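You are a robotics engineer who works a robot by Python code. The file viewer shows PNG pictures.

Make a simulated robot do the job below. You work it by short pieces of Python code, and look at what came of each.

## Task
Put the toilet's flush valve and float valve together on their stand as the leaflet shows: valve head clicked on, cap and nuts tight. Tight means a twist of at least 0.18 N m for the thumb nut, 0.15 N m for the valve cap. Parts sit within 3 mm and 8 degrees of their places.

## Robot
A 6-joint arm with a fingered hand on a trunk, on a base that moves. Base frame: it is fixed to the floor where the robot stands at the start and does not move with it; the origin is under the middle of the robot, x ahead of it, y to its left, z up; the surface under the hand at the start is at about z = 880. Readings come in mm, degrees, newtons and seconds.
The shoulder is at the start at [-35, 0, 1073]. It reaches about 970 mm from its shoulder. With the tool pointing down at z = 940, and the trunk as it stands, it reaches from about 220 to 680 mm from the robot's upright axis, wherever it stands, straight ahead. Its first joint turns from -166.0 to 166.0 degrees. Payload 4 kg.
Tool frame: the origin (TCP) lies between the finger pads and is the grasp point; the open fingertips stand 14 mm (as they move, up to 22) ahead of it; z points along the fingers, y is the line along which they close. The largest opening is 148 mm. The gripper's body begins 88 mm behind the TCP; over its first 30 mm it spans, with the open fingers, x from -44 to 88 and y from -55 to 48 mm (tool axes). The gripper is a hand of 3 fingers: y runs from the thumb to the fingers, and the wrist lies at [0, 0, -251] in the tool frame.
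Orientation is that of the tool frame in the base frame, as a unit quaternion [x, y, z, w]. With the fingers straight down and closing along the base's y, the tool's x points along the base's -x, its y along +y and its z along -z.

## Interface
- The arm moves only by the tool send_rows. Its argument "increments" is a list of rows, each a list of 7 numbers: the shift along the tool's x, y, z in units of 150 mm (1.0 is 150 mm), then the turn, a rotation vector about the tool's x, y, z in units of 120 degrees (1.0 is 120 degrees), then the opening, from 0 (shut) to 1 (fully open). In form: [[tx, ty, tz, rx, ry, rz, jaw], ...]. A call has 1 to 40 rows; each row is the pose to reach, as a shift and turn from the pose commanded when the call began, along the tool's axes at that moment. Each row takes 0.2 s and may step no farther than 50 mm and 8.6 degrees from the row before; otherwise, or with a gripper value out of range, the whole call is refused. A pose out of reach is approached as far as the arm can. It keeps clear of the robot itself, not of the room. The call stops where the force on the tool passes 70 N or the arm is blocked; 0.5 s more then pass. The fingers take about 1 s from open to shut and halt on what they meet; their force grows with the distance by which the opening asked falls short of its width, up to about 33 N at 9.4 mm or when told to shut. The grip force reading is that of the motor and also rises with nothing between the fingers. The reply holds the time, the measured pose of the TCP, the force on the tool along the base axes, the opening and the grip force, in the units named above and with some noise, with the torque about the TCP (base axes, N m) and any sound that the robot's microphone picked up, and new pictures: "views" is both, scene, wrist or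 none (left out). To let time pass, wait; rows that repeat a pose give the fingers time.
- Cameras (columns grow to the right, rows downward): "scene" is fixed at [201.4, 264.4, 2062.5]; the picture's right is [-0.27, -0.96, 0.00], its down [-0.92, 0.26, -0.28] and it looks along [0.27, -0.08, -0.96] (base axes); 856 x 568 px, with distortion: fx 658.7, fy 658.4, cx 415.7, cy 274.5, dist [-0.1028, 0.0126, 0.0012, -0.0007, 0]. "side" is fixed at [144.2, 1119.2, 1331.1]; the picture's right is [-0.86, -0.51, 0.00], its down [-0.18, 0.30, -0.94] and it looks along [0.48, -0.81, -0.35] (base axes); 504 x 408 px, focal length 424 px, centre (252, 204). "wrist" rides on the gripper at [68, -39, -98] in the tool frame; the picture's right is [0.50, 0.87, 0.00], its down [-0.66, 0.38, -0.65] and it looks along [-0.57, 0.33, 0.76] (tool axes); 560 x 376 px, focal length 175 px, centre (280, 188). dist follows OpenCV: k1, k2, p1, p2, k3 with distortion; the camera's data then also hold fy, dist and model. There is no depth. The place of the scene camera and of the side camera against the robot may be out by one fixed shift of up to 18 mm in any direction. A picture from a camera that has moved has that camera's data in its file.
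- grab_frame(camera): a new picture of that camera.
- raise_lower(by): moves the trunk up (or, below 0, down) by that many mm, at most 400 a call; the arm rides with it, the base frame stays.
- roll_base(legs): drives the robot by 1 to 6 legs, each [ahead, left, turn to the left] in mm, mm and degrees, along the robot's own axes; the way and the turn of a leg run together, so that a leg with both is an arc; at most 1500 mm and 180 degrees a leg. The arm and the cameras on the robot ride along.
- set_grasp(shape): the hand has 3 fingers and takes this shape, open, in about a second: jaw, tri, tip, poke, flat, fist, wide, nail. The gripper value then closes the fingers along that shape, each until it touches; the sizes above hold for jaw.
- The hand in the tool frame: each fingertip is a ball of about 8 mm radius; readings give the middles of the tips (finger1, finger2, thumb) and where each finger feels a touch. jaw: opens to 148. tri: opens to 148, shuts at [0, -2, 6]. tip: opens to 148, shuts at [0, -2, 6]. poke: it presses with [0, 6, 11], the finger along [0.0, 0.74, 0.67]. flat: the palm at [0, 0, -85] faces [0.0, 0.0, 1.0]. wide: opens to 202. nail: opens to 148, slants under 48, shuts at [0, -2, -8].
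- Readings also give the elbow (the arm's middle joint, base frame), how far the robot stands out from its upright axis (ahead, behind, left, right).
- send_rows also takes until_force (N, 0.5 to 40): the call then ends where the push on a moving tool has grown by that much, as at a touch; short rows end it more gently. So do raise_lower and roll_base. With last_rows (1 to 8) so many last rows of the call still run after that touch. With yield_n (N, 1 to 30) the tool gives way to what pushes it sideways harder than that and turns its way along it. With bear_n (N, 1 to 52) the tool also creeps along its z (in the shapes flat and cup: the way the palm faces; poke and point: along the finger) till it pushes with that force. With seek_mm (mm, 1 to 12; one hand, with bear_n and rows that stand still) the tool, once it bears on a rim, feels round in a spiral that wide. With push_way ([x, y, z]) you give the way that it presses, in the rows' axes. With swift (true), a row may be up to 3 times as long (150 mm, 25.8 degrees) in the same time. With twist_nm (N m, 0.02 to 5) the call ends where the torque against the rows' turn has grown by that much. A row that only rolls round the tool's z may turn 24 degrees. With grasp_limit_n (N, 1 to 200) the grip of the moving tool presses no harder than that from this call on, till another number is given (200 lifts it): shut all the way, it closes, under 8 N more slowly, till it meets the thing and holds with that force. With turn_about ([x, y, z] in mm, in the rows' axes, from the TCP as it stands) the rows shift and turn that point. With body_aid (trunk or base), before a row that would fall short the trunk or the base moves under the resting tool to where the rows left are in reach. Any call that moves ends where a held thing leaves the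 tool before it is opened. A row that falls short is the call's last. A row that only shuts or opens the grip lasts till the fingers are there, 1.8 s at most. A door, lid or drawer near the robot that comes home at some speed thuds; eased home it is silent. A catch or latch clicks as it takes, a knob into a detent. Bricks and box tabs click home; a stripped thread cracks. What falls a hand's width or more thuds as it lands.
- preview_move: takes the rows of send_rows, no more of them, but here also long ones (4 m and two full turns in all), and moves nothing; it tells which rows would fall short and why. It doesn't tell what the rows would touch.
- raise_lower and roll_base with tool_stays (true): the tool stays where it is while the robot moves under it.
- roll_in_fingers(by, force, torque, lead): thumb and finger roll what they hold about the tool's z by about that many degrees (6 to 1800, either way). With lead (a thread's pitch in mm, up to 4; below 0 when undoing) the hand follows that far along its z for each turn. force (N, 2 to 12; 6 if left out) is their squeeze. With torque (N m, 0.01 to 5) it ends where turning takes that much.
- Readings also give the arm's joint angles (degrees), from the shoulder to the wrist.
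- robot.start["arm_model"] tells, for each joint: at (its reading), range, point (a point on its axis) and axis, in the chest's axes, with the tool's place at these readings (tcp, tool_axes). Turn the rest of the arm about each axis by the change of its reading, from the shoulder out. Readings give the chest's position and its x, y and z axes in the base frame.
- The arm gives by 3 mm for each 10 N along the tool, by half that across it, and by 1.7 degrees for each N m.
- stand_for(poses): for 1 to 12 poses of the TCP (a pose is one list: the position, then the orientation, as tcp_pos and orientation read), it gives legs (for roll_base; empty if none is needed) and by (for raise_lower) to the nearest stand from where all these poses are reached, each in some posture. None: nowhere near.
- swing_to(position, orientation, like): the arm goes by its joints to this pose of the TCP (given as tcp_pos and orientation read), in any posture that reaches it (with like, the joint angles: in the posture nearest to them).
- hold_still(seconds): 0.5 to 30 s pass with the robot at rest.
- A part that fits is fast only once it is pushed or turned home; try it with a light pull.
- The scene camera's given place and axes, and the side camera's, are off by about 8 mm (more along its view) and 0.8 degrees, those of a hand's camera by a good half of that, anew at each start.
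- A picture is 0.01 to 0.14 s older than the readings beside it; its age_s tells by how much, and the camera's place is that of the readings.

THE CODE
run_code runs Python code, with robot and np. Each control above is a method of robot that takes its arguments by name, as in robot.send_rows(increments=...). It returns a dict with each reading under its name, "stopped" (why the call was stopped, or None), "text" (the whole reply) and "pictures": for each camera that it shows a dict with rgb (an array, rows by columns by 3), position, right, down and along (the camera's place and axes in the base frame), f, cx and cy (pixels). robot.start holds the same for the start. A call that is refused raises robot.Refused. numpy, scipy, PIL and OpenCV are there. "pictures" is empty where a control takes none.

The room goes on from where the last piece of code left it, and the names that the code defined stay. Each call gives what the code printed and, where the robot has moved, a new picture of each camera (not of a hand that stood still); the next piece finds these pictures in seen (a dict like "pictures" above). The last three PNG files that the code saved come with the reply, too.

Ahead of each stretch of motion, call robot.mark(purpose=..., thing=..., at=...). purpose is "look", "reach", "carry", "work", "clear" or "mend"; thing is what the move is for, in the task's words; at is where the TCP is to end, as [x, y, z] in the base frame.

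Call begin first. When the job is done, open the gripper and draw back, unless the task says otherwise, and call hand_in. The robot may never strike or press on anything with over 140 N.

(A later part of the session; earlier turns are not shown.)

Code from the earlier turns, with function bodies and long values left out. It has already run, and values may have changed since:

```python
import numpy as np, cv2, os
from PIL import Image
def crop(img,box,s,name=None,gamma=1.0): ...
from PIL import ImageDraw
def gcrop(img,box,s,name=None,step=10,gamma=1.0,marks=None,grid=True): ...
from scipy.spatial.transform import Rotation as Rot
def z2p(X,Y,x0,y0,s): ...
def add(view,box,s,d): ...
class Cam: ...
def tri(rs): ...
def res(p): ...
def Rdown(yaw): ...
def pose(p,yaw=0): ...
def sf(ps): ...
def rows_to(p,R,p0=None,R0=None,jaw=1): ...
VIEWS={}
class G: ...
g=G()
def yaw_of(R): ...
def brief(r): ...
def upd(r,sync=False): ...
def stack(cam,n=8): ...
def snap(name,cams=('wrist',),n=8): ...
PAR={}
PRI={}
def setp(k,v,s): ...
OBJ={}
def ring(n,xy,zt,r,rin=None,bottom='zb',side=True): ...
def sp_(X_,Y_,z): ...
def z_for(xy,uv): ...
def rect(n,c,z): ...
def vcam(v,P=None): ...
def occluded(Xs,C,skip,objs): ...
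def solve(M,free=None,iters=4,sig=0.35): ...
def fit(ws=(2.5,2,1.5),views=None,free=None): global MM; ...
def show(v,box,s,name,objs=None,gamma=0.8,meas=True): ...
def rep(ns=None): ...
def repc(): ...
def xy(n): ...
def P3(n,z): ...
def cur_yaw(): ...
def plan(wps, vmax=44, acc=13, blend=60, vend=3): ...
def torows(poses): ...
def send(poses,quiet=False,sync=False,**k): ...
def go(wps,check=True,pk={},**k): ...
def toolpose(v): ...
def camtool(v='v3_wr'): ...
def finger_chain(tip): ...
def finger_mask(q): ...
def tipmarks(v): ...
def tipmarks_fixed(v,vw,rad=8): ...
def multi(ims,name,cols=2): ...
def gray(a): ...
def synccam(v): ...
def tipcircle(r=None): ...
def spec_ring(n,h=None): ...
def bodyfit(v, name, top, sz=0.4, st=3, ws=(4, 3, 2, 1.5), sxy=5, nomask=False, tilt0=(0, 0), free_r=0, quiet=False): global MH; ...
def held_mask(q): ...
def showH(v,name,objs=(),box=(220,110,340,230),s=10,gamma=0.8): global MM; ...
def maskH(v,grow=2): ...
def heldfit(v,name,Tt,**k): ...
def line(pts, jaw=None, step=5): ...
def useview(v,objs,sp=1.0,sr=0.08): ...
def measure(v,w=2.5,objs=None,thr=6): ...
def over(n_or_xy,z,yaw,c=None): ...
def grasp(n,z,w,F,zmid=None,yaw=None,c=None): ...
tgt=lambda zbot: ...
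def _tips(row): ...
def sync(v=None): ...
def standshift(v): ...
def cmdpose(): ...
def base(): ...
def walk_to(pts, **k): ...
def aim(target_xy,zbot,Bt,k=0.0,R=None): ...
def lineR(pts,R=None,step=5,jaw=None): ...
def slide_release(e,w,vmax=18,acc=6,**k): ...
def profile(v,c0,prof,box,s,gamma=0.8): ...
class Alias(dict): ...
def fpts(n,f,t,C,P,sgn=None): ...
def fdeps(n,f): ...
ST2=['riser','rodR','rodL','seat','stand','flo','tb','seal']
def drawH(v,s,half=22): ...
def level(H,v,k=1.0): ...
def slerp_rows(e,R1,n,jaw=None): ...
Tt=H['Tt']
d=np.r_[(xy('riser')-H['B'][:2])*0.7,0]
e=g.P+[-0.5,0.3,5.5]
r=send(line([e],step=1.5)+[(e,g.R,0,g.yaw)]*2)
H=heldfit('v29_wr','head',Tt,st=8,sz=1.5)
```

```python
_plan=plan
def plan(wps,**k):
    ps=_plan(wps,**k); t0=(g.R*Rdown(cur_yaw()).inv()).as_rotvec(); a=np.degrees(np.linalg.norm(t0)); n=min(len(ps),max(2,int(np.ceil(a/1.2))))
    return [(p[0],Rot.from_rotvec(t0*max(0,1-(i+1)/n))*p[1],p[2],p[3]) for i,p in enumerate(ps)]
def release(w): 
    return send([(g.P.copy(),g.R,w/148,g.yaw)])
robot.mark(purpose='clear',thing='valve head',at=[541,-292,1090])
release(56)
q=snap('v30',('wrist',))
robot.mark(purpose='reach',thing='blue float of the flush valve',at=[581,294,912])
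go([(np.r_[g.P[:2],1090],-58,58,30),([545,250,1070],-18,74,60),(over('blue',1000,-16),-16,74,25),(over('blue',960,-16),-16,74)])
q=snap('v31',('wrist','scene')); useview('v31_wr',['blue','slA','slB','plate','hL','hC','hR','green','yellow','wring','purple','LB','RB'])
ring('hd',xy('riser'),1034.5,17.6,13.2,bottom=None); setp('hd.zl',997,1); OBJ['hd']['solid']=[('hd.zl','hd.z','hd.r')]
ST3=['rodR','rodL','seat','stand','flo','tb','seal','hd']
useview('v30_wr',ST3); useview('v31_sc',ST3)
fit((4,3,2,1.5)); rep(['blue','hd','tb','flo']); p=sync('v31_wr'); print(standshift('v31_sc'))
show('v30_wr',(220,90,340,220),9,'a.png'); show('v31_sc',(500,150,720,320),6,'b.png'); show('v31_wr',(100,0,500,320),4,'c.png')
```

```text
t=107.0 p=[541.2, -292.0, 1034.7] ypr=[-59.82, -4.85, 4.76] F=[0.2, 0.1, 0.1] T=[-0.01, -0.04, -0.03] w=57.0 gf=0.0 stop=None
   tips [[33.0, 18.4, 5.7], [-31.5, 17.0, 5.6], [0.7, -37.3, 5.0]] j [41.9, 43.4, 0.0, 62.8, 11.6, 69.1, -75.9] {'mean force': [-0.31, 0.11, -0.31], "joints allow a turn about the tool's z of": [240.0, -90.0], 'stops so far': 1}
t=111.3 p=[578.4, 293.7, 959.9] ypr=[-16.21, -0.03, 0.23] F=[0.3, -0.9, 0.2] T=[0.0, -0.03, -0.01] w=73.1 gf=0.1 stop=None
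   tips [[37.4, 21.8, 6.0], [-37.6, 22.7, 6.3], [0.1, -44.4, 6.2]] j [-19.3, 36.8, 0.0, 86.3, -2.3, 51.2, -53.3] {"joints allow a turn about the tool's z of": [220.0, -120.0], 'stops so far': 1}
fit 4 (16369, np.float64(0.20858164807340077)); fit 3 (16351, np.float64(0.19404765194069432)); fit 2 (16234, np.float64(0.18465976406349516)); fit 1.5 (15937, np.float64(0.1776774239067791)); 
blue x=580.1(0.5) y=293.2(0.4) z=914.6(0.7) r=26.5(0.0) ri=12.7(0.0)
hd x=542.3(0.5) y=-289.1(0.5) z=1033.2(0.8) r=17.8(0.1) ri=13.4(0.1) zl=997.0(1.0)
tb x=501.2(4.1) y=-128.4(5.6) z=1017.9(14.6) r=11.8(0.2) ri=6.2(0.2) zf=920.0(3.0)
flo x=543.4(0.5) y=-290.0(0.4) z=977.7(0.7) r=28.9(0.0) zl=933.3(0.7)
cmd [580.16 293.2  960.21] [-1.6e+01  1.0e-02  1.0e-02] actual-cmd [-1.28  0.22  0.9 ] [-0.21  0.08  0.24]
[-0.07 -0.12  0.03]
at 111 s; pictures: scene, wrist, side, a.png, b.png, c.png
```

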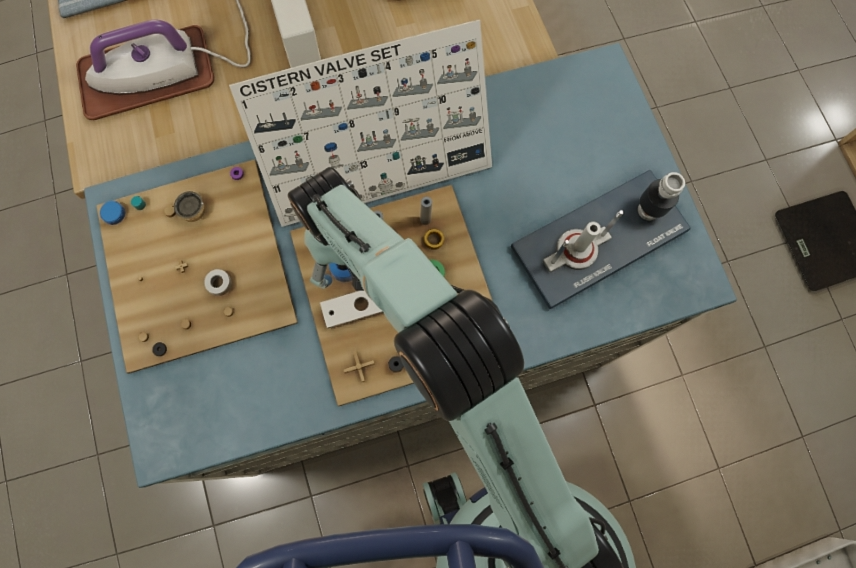

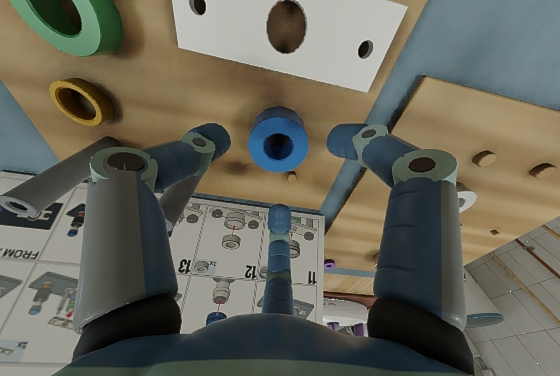

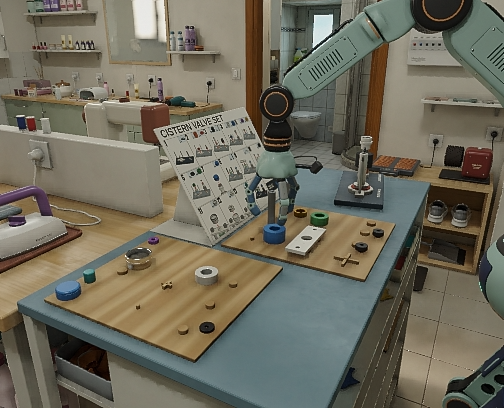

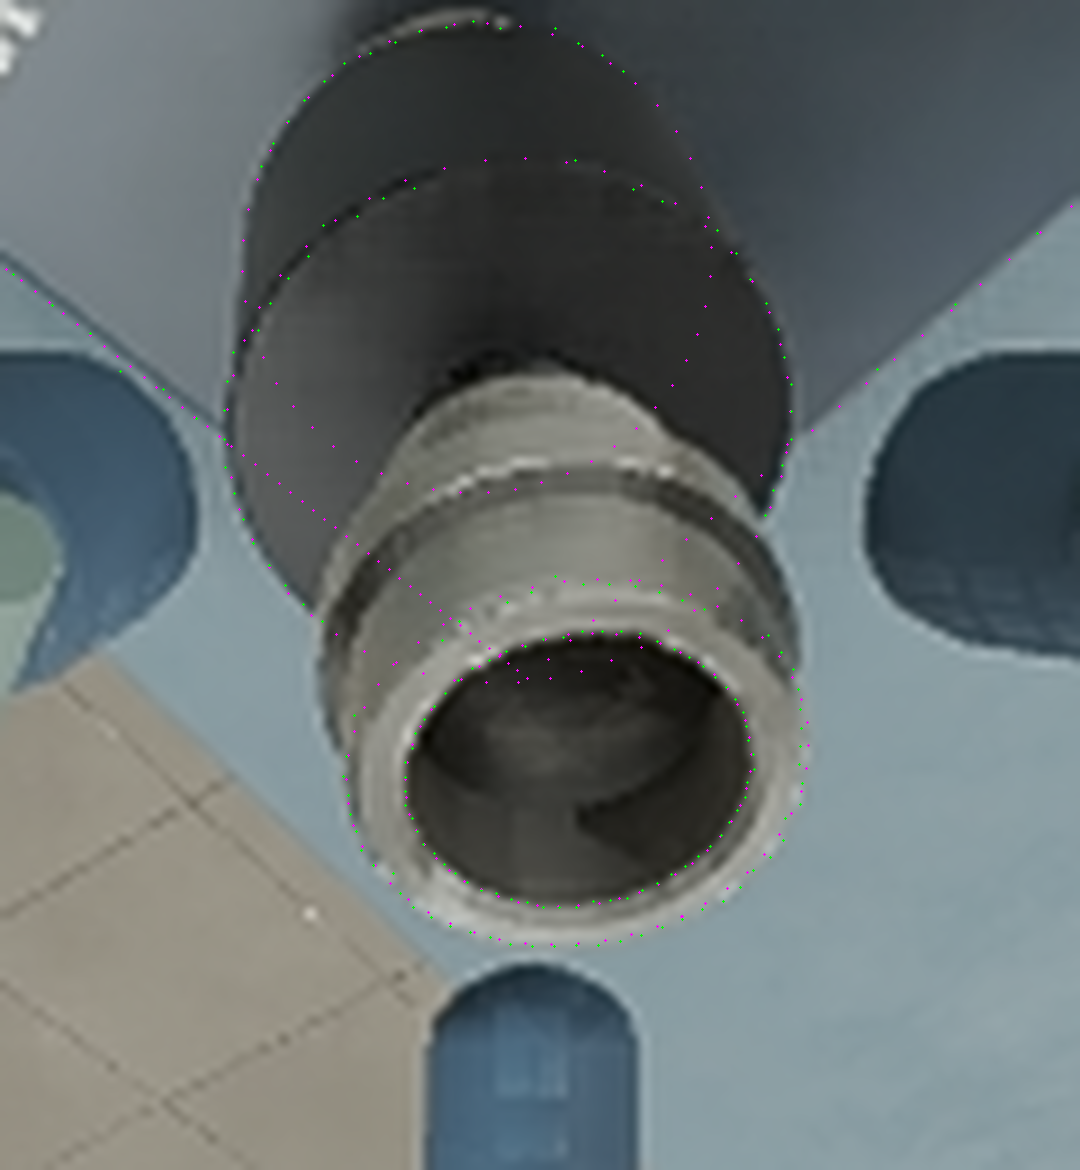

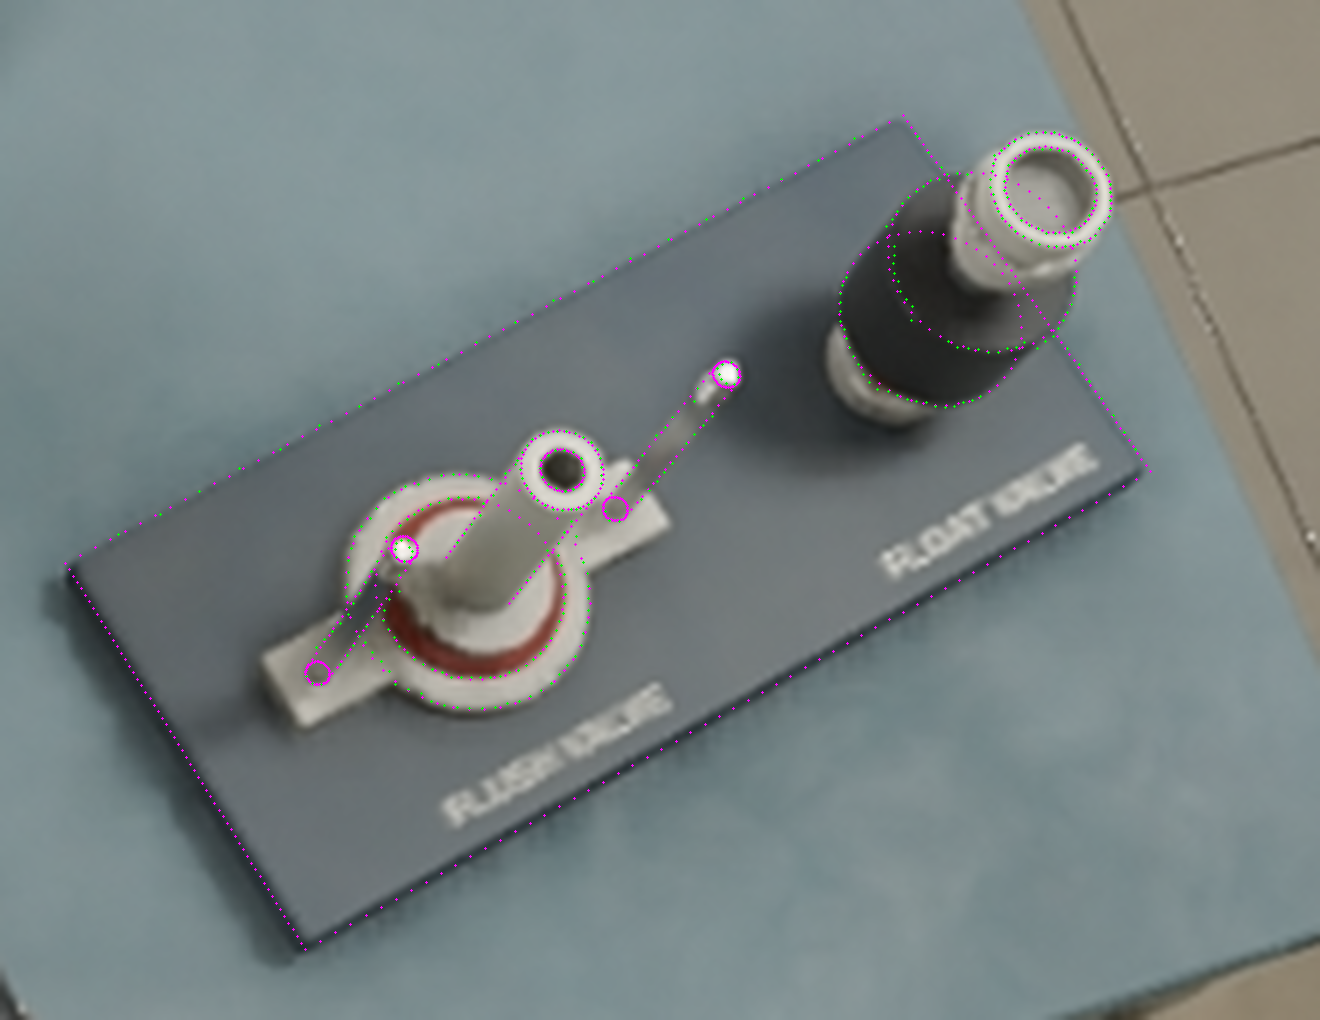

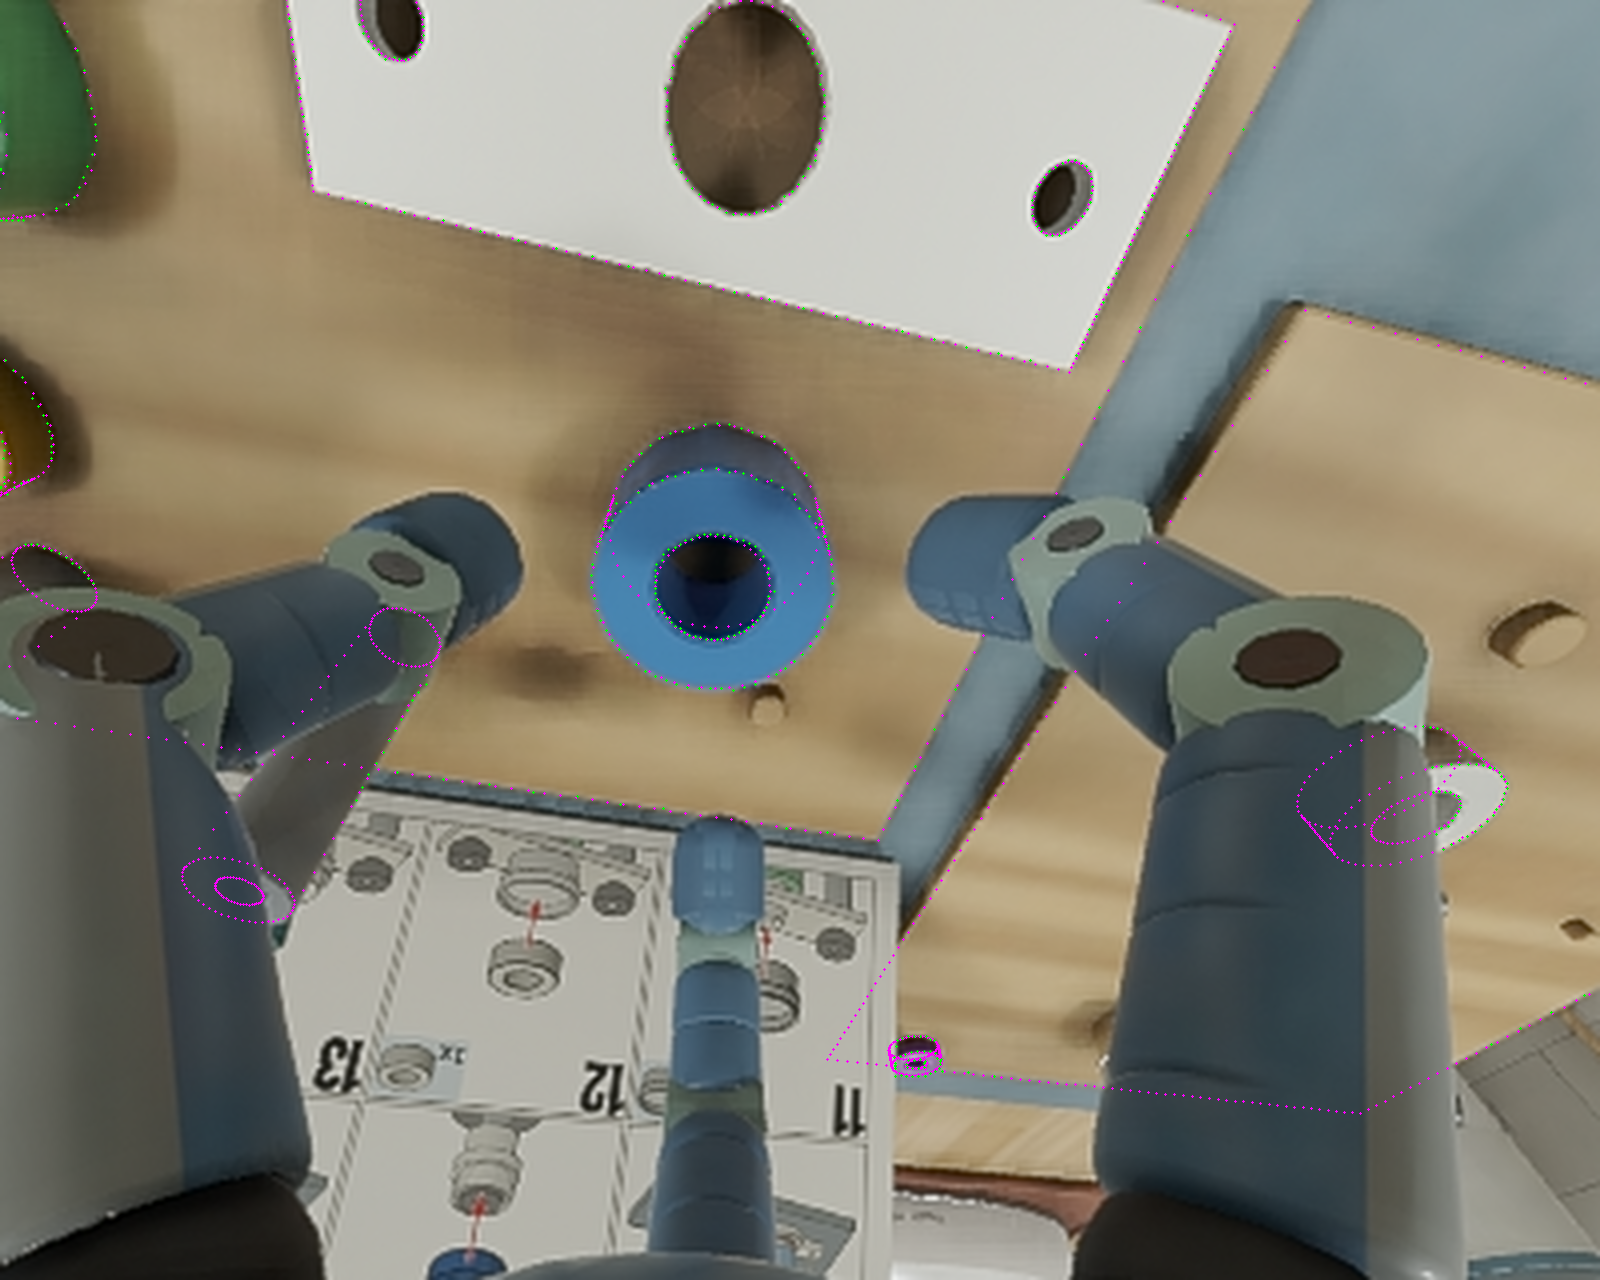

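```python
PRI['tb.z']=(1017.2,0.8)
def localfit(v,ws=(4,3,2,1.5)): fit(ws,views=[v],free=lambda k:k.startswith(v))
def aftergrasp(v,name,objs,png='a.png',box=(200,90,360,240),s=8,**k):
    snap(v); v=v+'_wr'; useview(v,objs); top=P3(name,PAR[name+'.z'])
    bodyfit(v,name,top,quiet=True,**k); maskH(v); localfit(v,(3,2,1.5))
    H=bodyfit(v,name,top,**k); sync(v); print(g.tips.round(1).tolist())
    if png: showH(v,png,box=box,s=s)
    return H
def lookheld(v,name,Tt,objs,full=True,png='b.png',box=(190,50,370,230),s=7,cams=('wrist',),**k):
    snap(v,cams); v=v+'_wr'; useview(v,objs)
    heldfit(v,name,Tt,quiet=True,**k); maskH(v)
    localfit(v)
    if full: fit((2,1.5))
    sync(v); H=heldfit(v,name,Tt,**k)
    if png: showH(v,png,objs,box=box,s=s)
    return H
spec_ring('blue')
r=grasp('blue',911.5,70,12)
H=aftergrasp('v32','blue',['slA','slB','plate','hL','hC','hR','green','yellow','wring','LB','RB']); Tt,Bt=H['Tt'],H['Bt']
assert np.abs(H['tilt']).max()<3 and g.r['gripper_force']>5
robot.mark(purpose='carry',thing='blue float onto the tube',at=[502,-129,947])
go([(np.r_[g.P[:2],1085],-16,0,90),(aim(xy('tb'),1075,Bt),-16,0,30),(aim(xy('tb'),1050,Bt),-16,0)],pk=dict(vmax=42,acc=10))
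H=lookheld('v33','blue',Tt,ST3); rep(['tb','pin'])
```

```text
t=114.2 p=[580.9, 292.7, 911.1] ypr=[-16.21, -0.03, 0.23] F=[0.6, 0.6, 0.2] T=[-0.02, -0.01, -0.02] w=47.4 gf=11.5 stop=None
   tips [[27.6, 14.8, 6.0], [-28.7, 16.1, 6.4], [0.1, -29.9, 5.8]] j [-19.0, 41.5, 0.0, 86.7, -2.4, 46.0, -53.4] {'touch': [[24.0, 12.3, 6.3], [-23.0, 12.4, 5.5], [0.2, -25.1, 6.2]], "joints allow a turn about the tool's z of": [220.0, -120.0], 'stops so far': 1}
fit 3 (444, np.float64(0.2837480111732613)); fit 2 (440, np.float64(0.2932721344896219)); fit 1.5 (421, np.float64(0.2681250445451734)); 
blue (117, np.float64(0.24284882811374442)) top [579.96 295.45 914.98] bottom [580.97 295.07 885.91] tilt [-2.   0.7] sd [np.float64(0.15), np.float64(0.08), np.float64(0.17), np.float64(0.32), np.float64(0.45)] tool T,B [ 1.4   2.03 -3.92] [ 0.35  1.83 25.16] {}
cmd [580.15 293.52 911.28] [-16.01   0.    -0.  ] actual-cmd [ 0.59 -0.4  -0.23] [-0.26 -0.13  0.21]
[[28.2, 15.9, 6.0], [-27.9, 16.0, 6.0], [-0.1, -30.0, 5.9]]
t=118.3 p=[500.3, -130.2, 1075.1] ypr=[-16.21, 0.1, 0.13] F=[0.1, 0.5, 0.0] T=[0.01, 0.01, 0.0] w=47.8 gf=12.8 stop=None
   tips [[28.1, 15.9, 4.7], [-26.5, 15.7, 4.9], [-0.3, -31.4, 5.8]] j [28.2, 21.6, 0.0, 92.7, 3.4, 60.5, -103.7] {'touch': [[24.4, 12.1, 5.1], [-23.5, 12.7, 5.7], [-0.5, -24.9, 6.0]], "joints allow a turn about the tool's z of": [270.0, -60.0], 'stops so far': 1}
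fit 4 (369, np.float64(0.28567411702660167)); fit 3 (369, np.float64(0.21320342061094677)); fit 2 (365, np.float64(0.21749431067336805)); fit 1.5 (351, np.float64(0.20937978605886037)); 
fit 2 (17012, np.float64(0.18477654236667934)); fit 1.5 (16702, np.float64(0.17886096356412845)); 
cmd [ 500.95 -130.29 1075.28] [-15.99   0.     0.  ] actual-cmd [-0.61 -1.17  0.81] [-0.21  0.06  0.14]
blue (116, np.float64(0.1759317474007413)) top [ 499.62 -129.55 1080.27] bottom [ 500.51 -129.39 1051.19] tilt [-1.7 -0.3] sd [np.float64(0.13), np.float64(0.08), np.float64(0.16), np.float64(0.27), np.float64(0.36)] tool T,B [ 1.23  1.64 -4.18] [ 0.37  1.97 24.9 ] {}
tb x=501.4(0.5) y=-128.8(0.4) z=1017.0(0.6) r=11.7(0.1) ri=6.2(0.1) zf=920.0(3.0)
pin x=501.6(0.4) y=-128.7(0.4) z=961.4(0.6) r=5.5(0.1) rf=37.9(0.0)
at 118 s; pictures: scene, wrist, side, a.png, b.png
```

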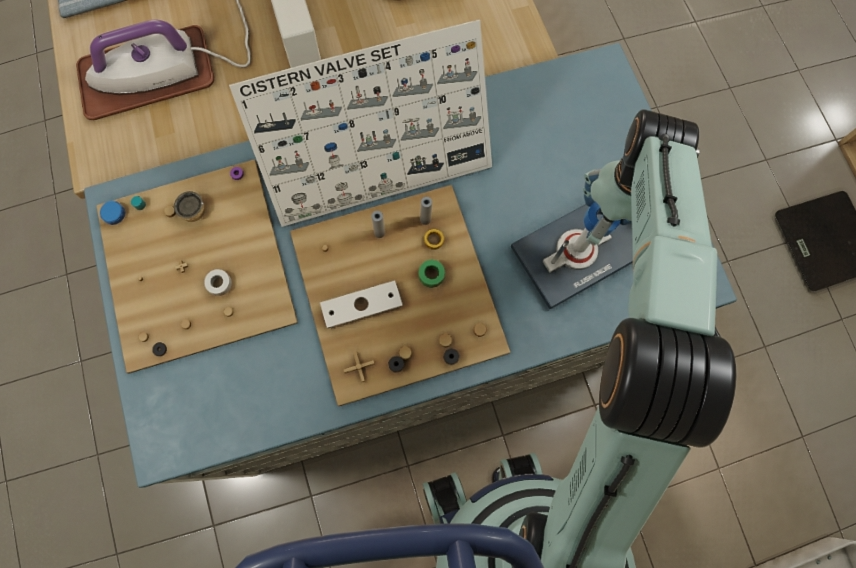

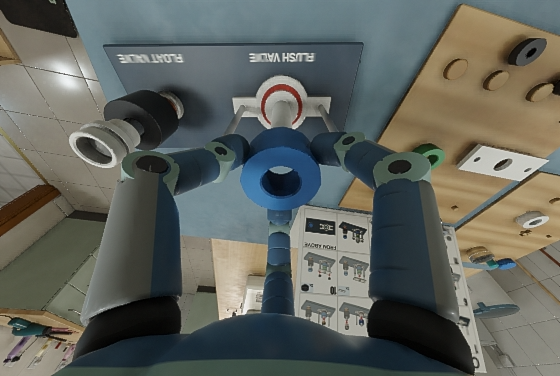

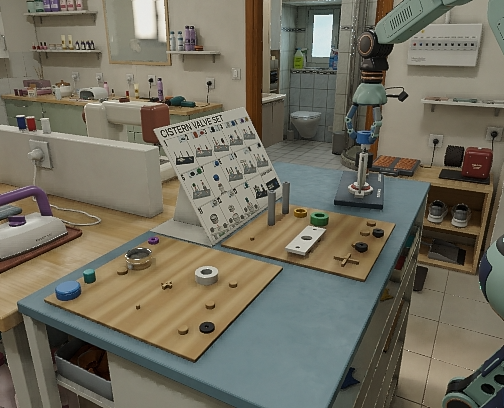

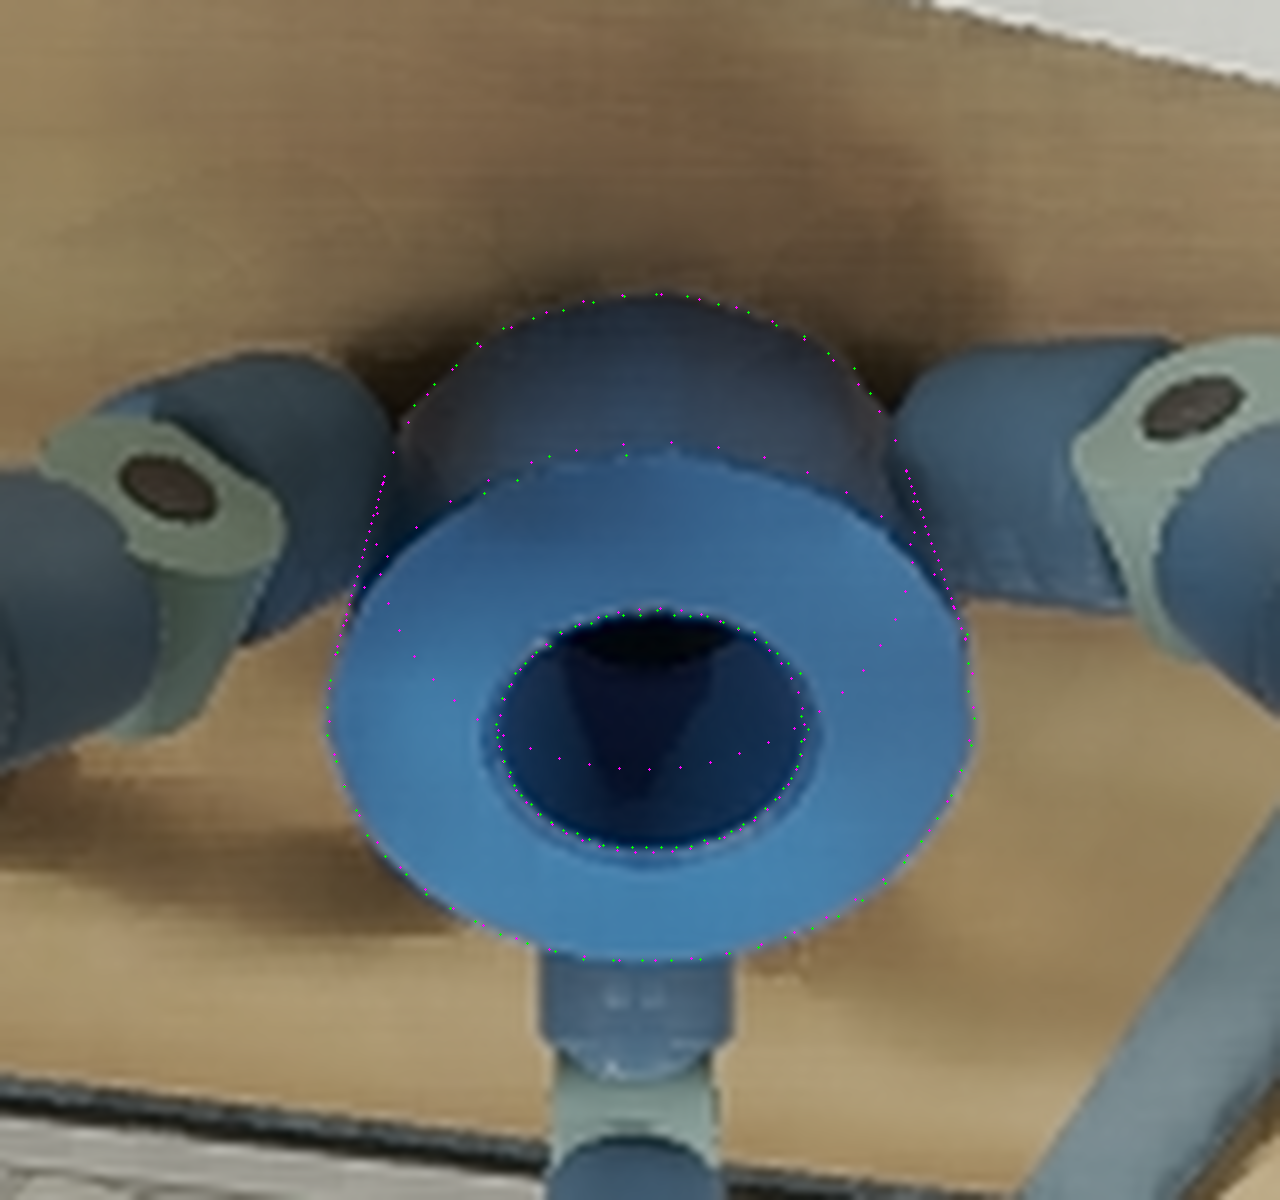

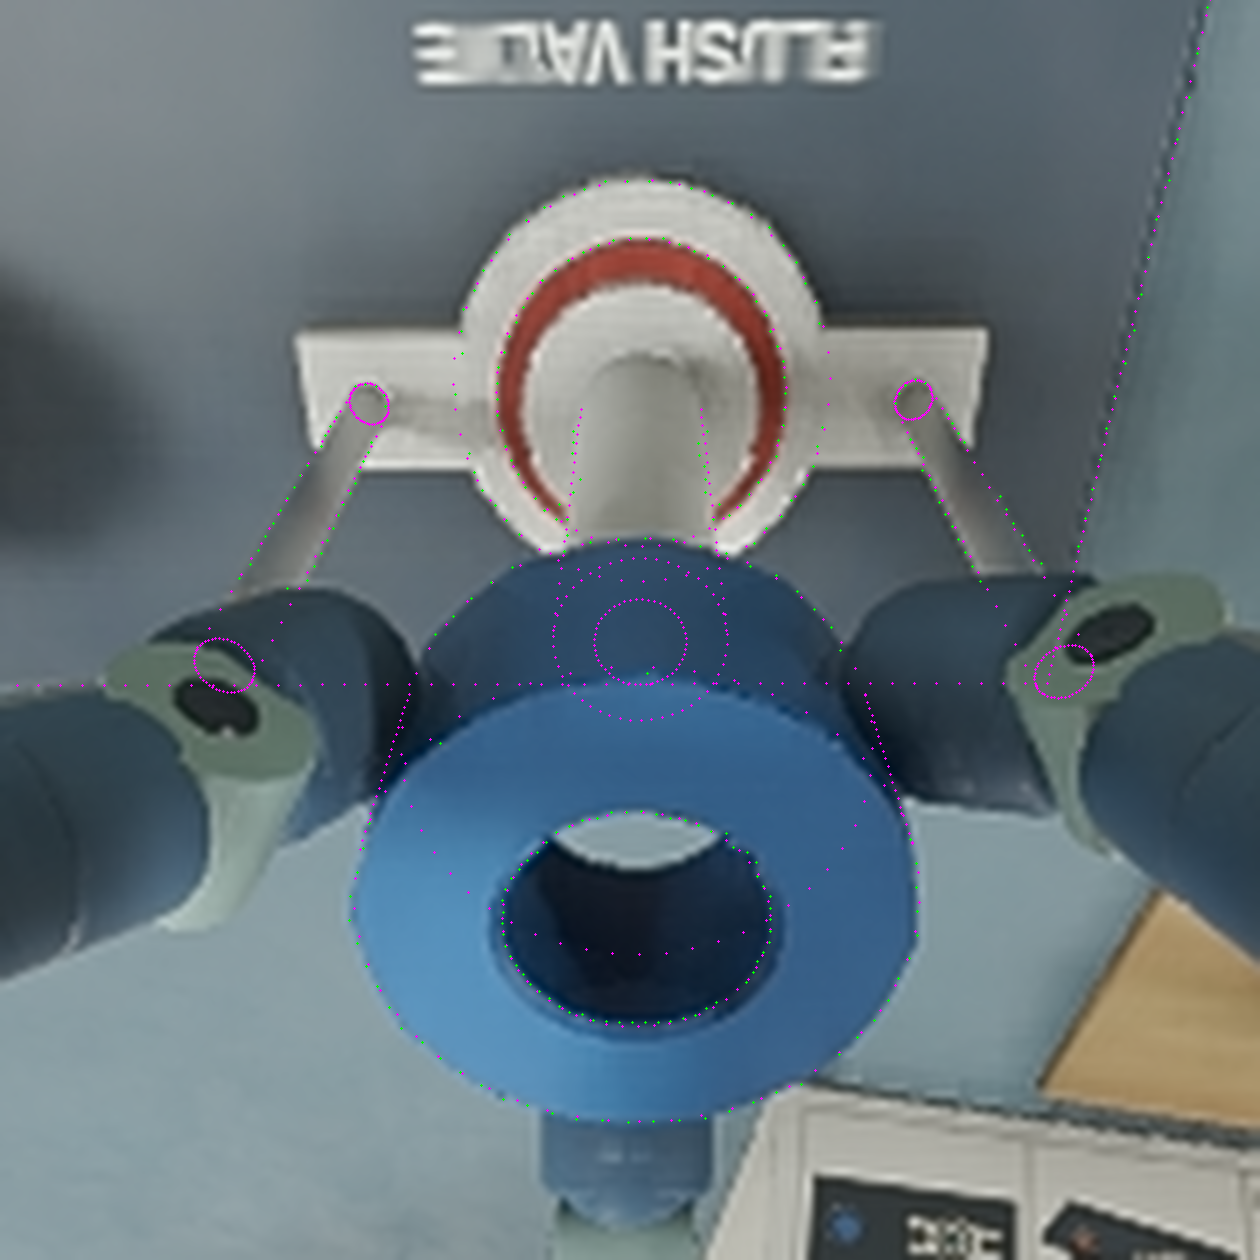

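```python
Bt=(H['Bt']*2+np.r_[H['Tt'][:2],H['Bt'][2]])/3
r=send(lineR([aim(xy('tb'),1032,Bt,0.3),aim(xy('tb'),1002,Bt,0.3)]),until_force=5)
assert not r['stopped']
r=slide_release(np.r_[g.P[:2],922+Bt[2]],68)
q=snap('v34'); gcrop(q['rgb'],(150,60,410,280),5,'a.png',gamma=0.7,grid=False)
```

```text
t=120.8 p=[502.0, -130.5, 1026.6] ypr=[-16.21, -0.02, 0.11] F=[-0.1, 0.3, -1.0] T=[0.01, 0.01, -0.03] w=48.3 gf=11.5 stop=None
   tips [[27.1, 16.5, 5.5], [-27.6, 15.9, 4.2], [-0.3, -31.4, 5.8]] j [27.8, 25.1, 0.0, 95.8, 3.6, 53.9, -103.8] {'touch': [[23.4, 12.5, 5.7], [-23.7, 12.5, 4.9], [0.1, -25.2, 6.3]], "joints allow a turn about the tool's z of": [270.0, -60.0], 'stops so far': 1}
t=123.4 p=[502.6, -130.1, 947.2] ypr=[-16.21, -0.02, 0.11] F=[0.0, 0.3, -0.5] T=[0.0, 0.01, 0.0] w=67.9 gf=0.1 stop=None
   tips [[35.7, 21.5, 6.2], [-36.2, 20.7, 6.2], [0.4, -41.5, 6.1]] j [27.4, 32.0, 0.0, 99.1, 4.1, 43.6, -104.2] {"joints allow a turn about the tool's z of": [270.0, -60.0], 'stops so far': 1}
at 123 s; pictures: scene, wrist, side, a.png
```

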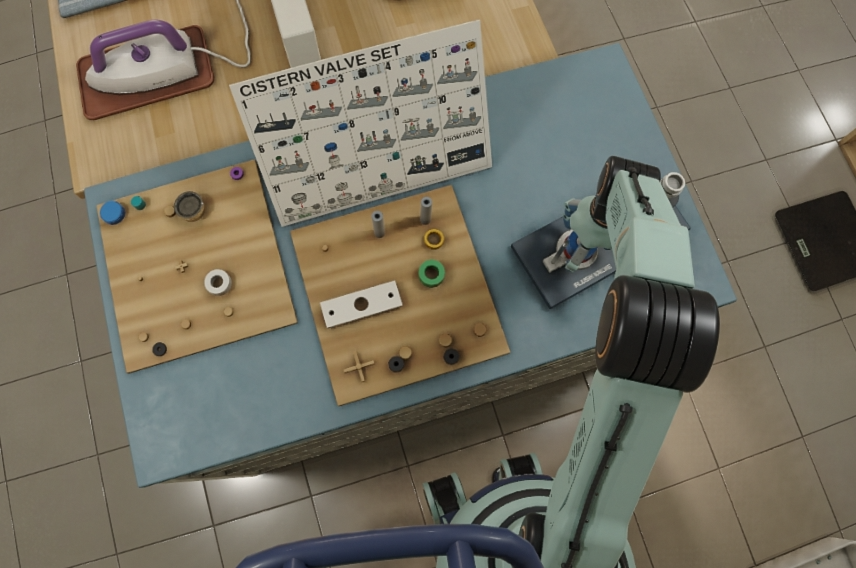

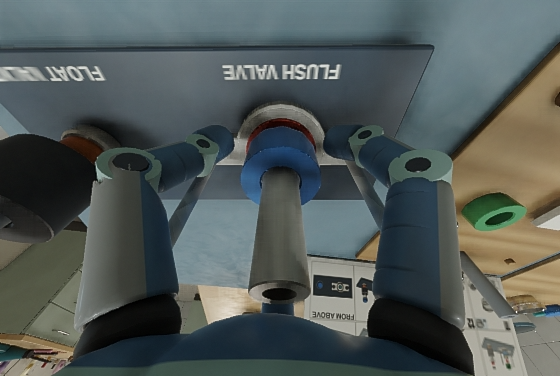

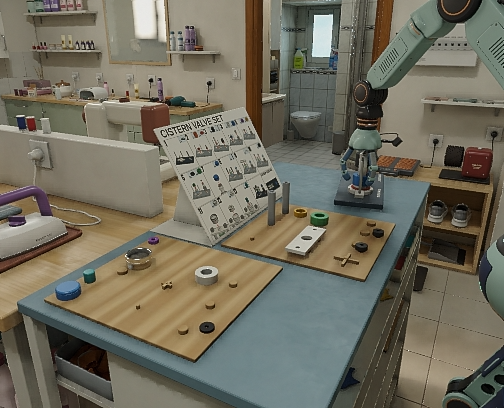

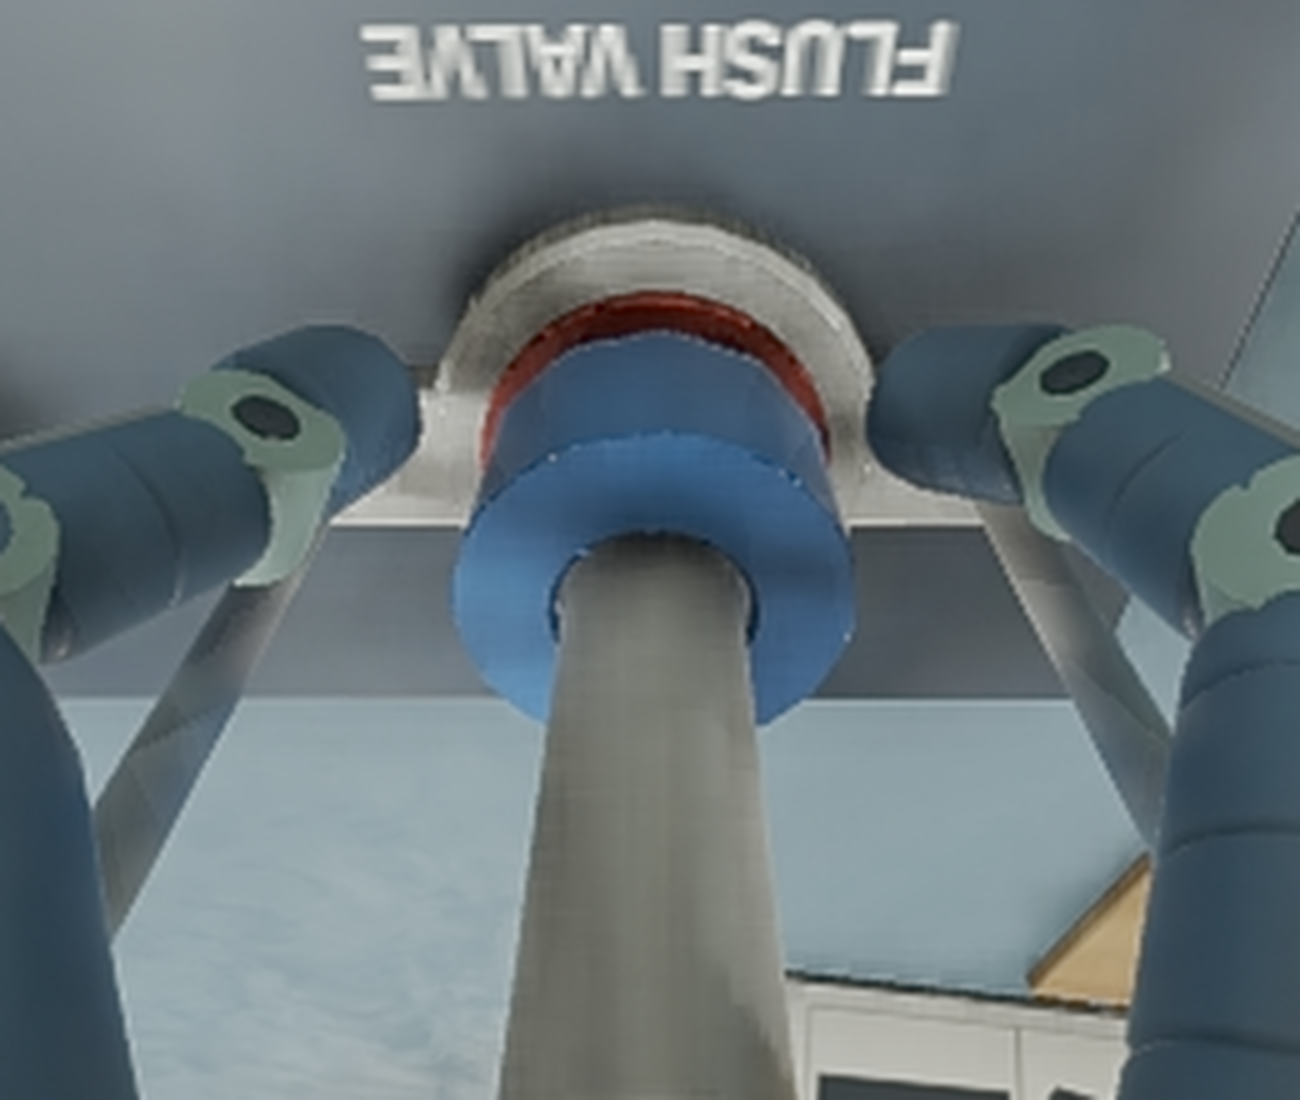

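```python
cS=vcam('v1_sc'); cD=vcam('v0_si')
gcrop(VIEWS['v0_si']['rgb'],(140,95,300,255),8,'b.png',gamma=0.8)
for uv in [(140,487),(736,300),(619,42),(85,188),(75,193),(48,0)]: print('table',cS.atz(uv,882).round(0))
# floor map from wrist pictures
xs=np.arange(1400,-800,-4.);ys=np.arange(2000,400,-4.); Xg,Yg=np.meshgrid(xs,ys,indexing='ij'); Pg=np.stack([Xg,Yg,0*Xg],-1)
ims=[]
for v in ('v2_wr','v14_wr','v8_wr'):
    c=vcam(v); uv=c.proj(Pg).astype(np.float32); uv[(Pg-c.C)@c.R[2]<0]=-10
    im=Image.fromarray(cv2.remap(VIEWS[v]['rgb'].astype(np.uint8),uv[...,0],uv[...,1],cv2.INTER_LINEAR)); d=ImageDraw.Draw(im)
    for p in [(20,500),(15,1025),(480,1025)]:
        u_,v_=(2000-p[1])/4,(1400-p[0])/4; d.ellipse([u_-65,v_-65,u_+65,v_+65],outline=(255,0,0))
    ims.append(im.resize((520,715)))
multi(ims,'a.png',3)
gcrop(VIEWS['v0_sc']['rgb'],(200,0,360,240),6,'c.png')
```

```text
table [287. 727. 882.]
table [ 335. -399.  882.]
table [ 921. -376.  882.]
table [871. 752. 882.]
table [866. 773. 882.]
table [1353.  794.  882.]
at 123 s; pictures: b.png, a.png, c.png
```

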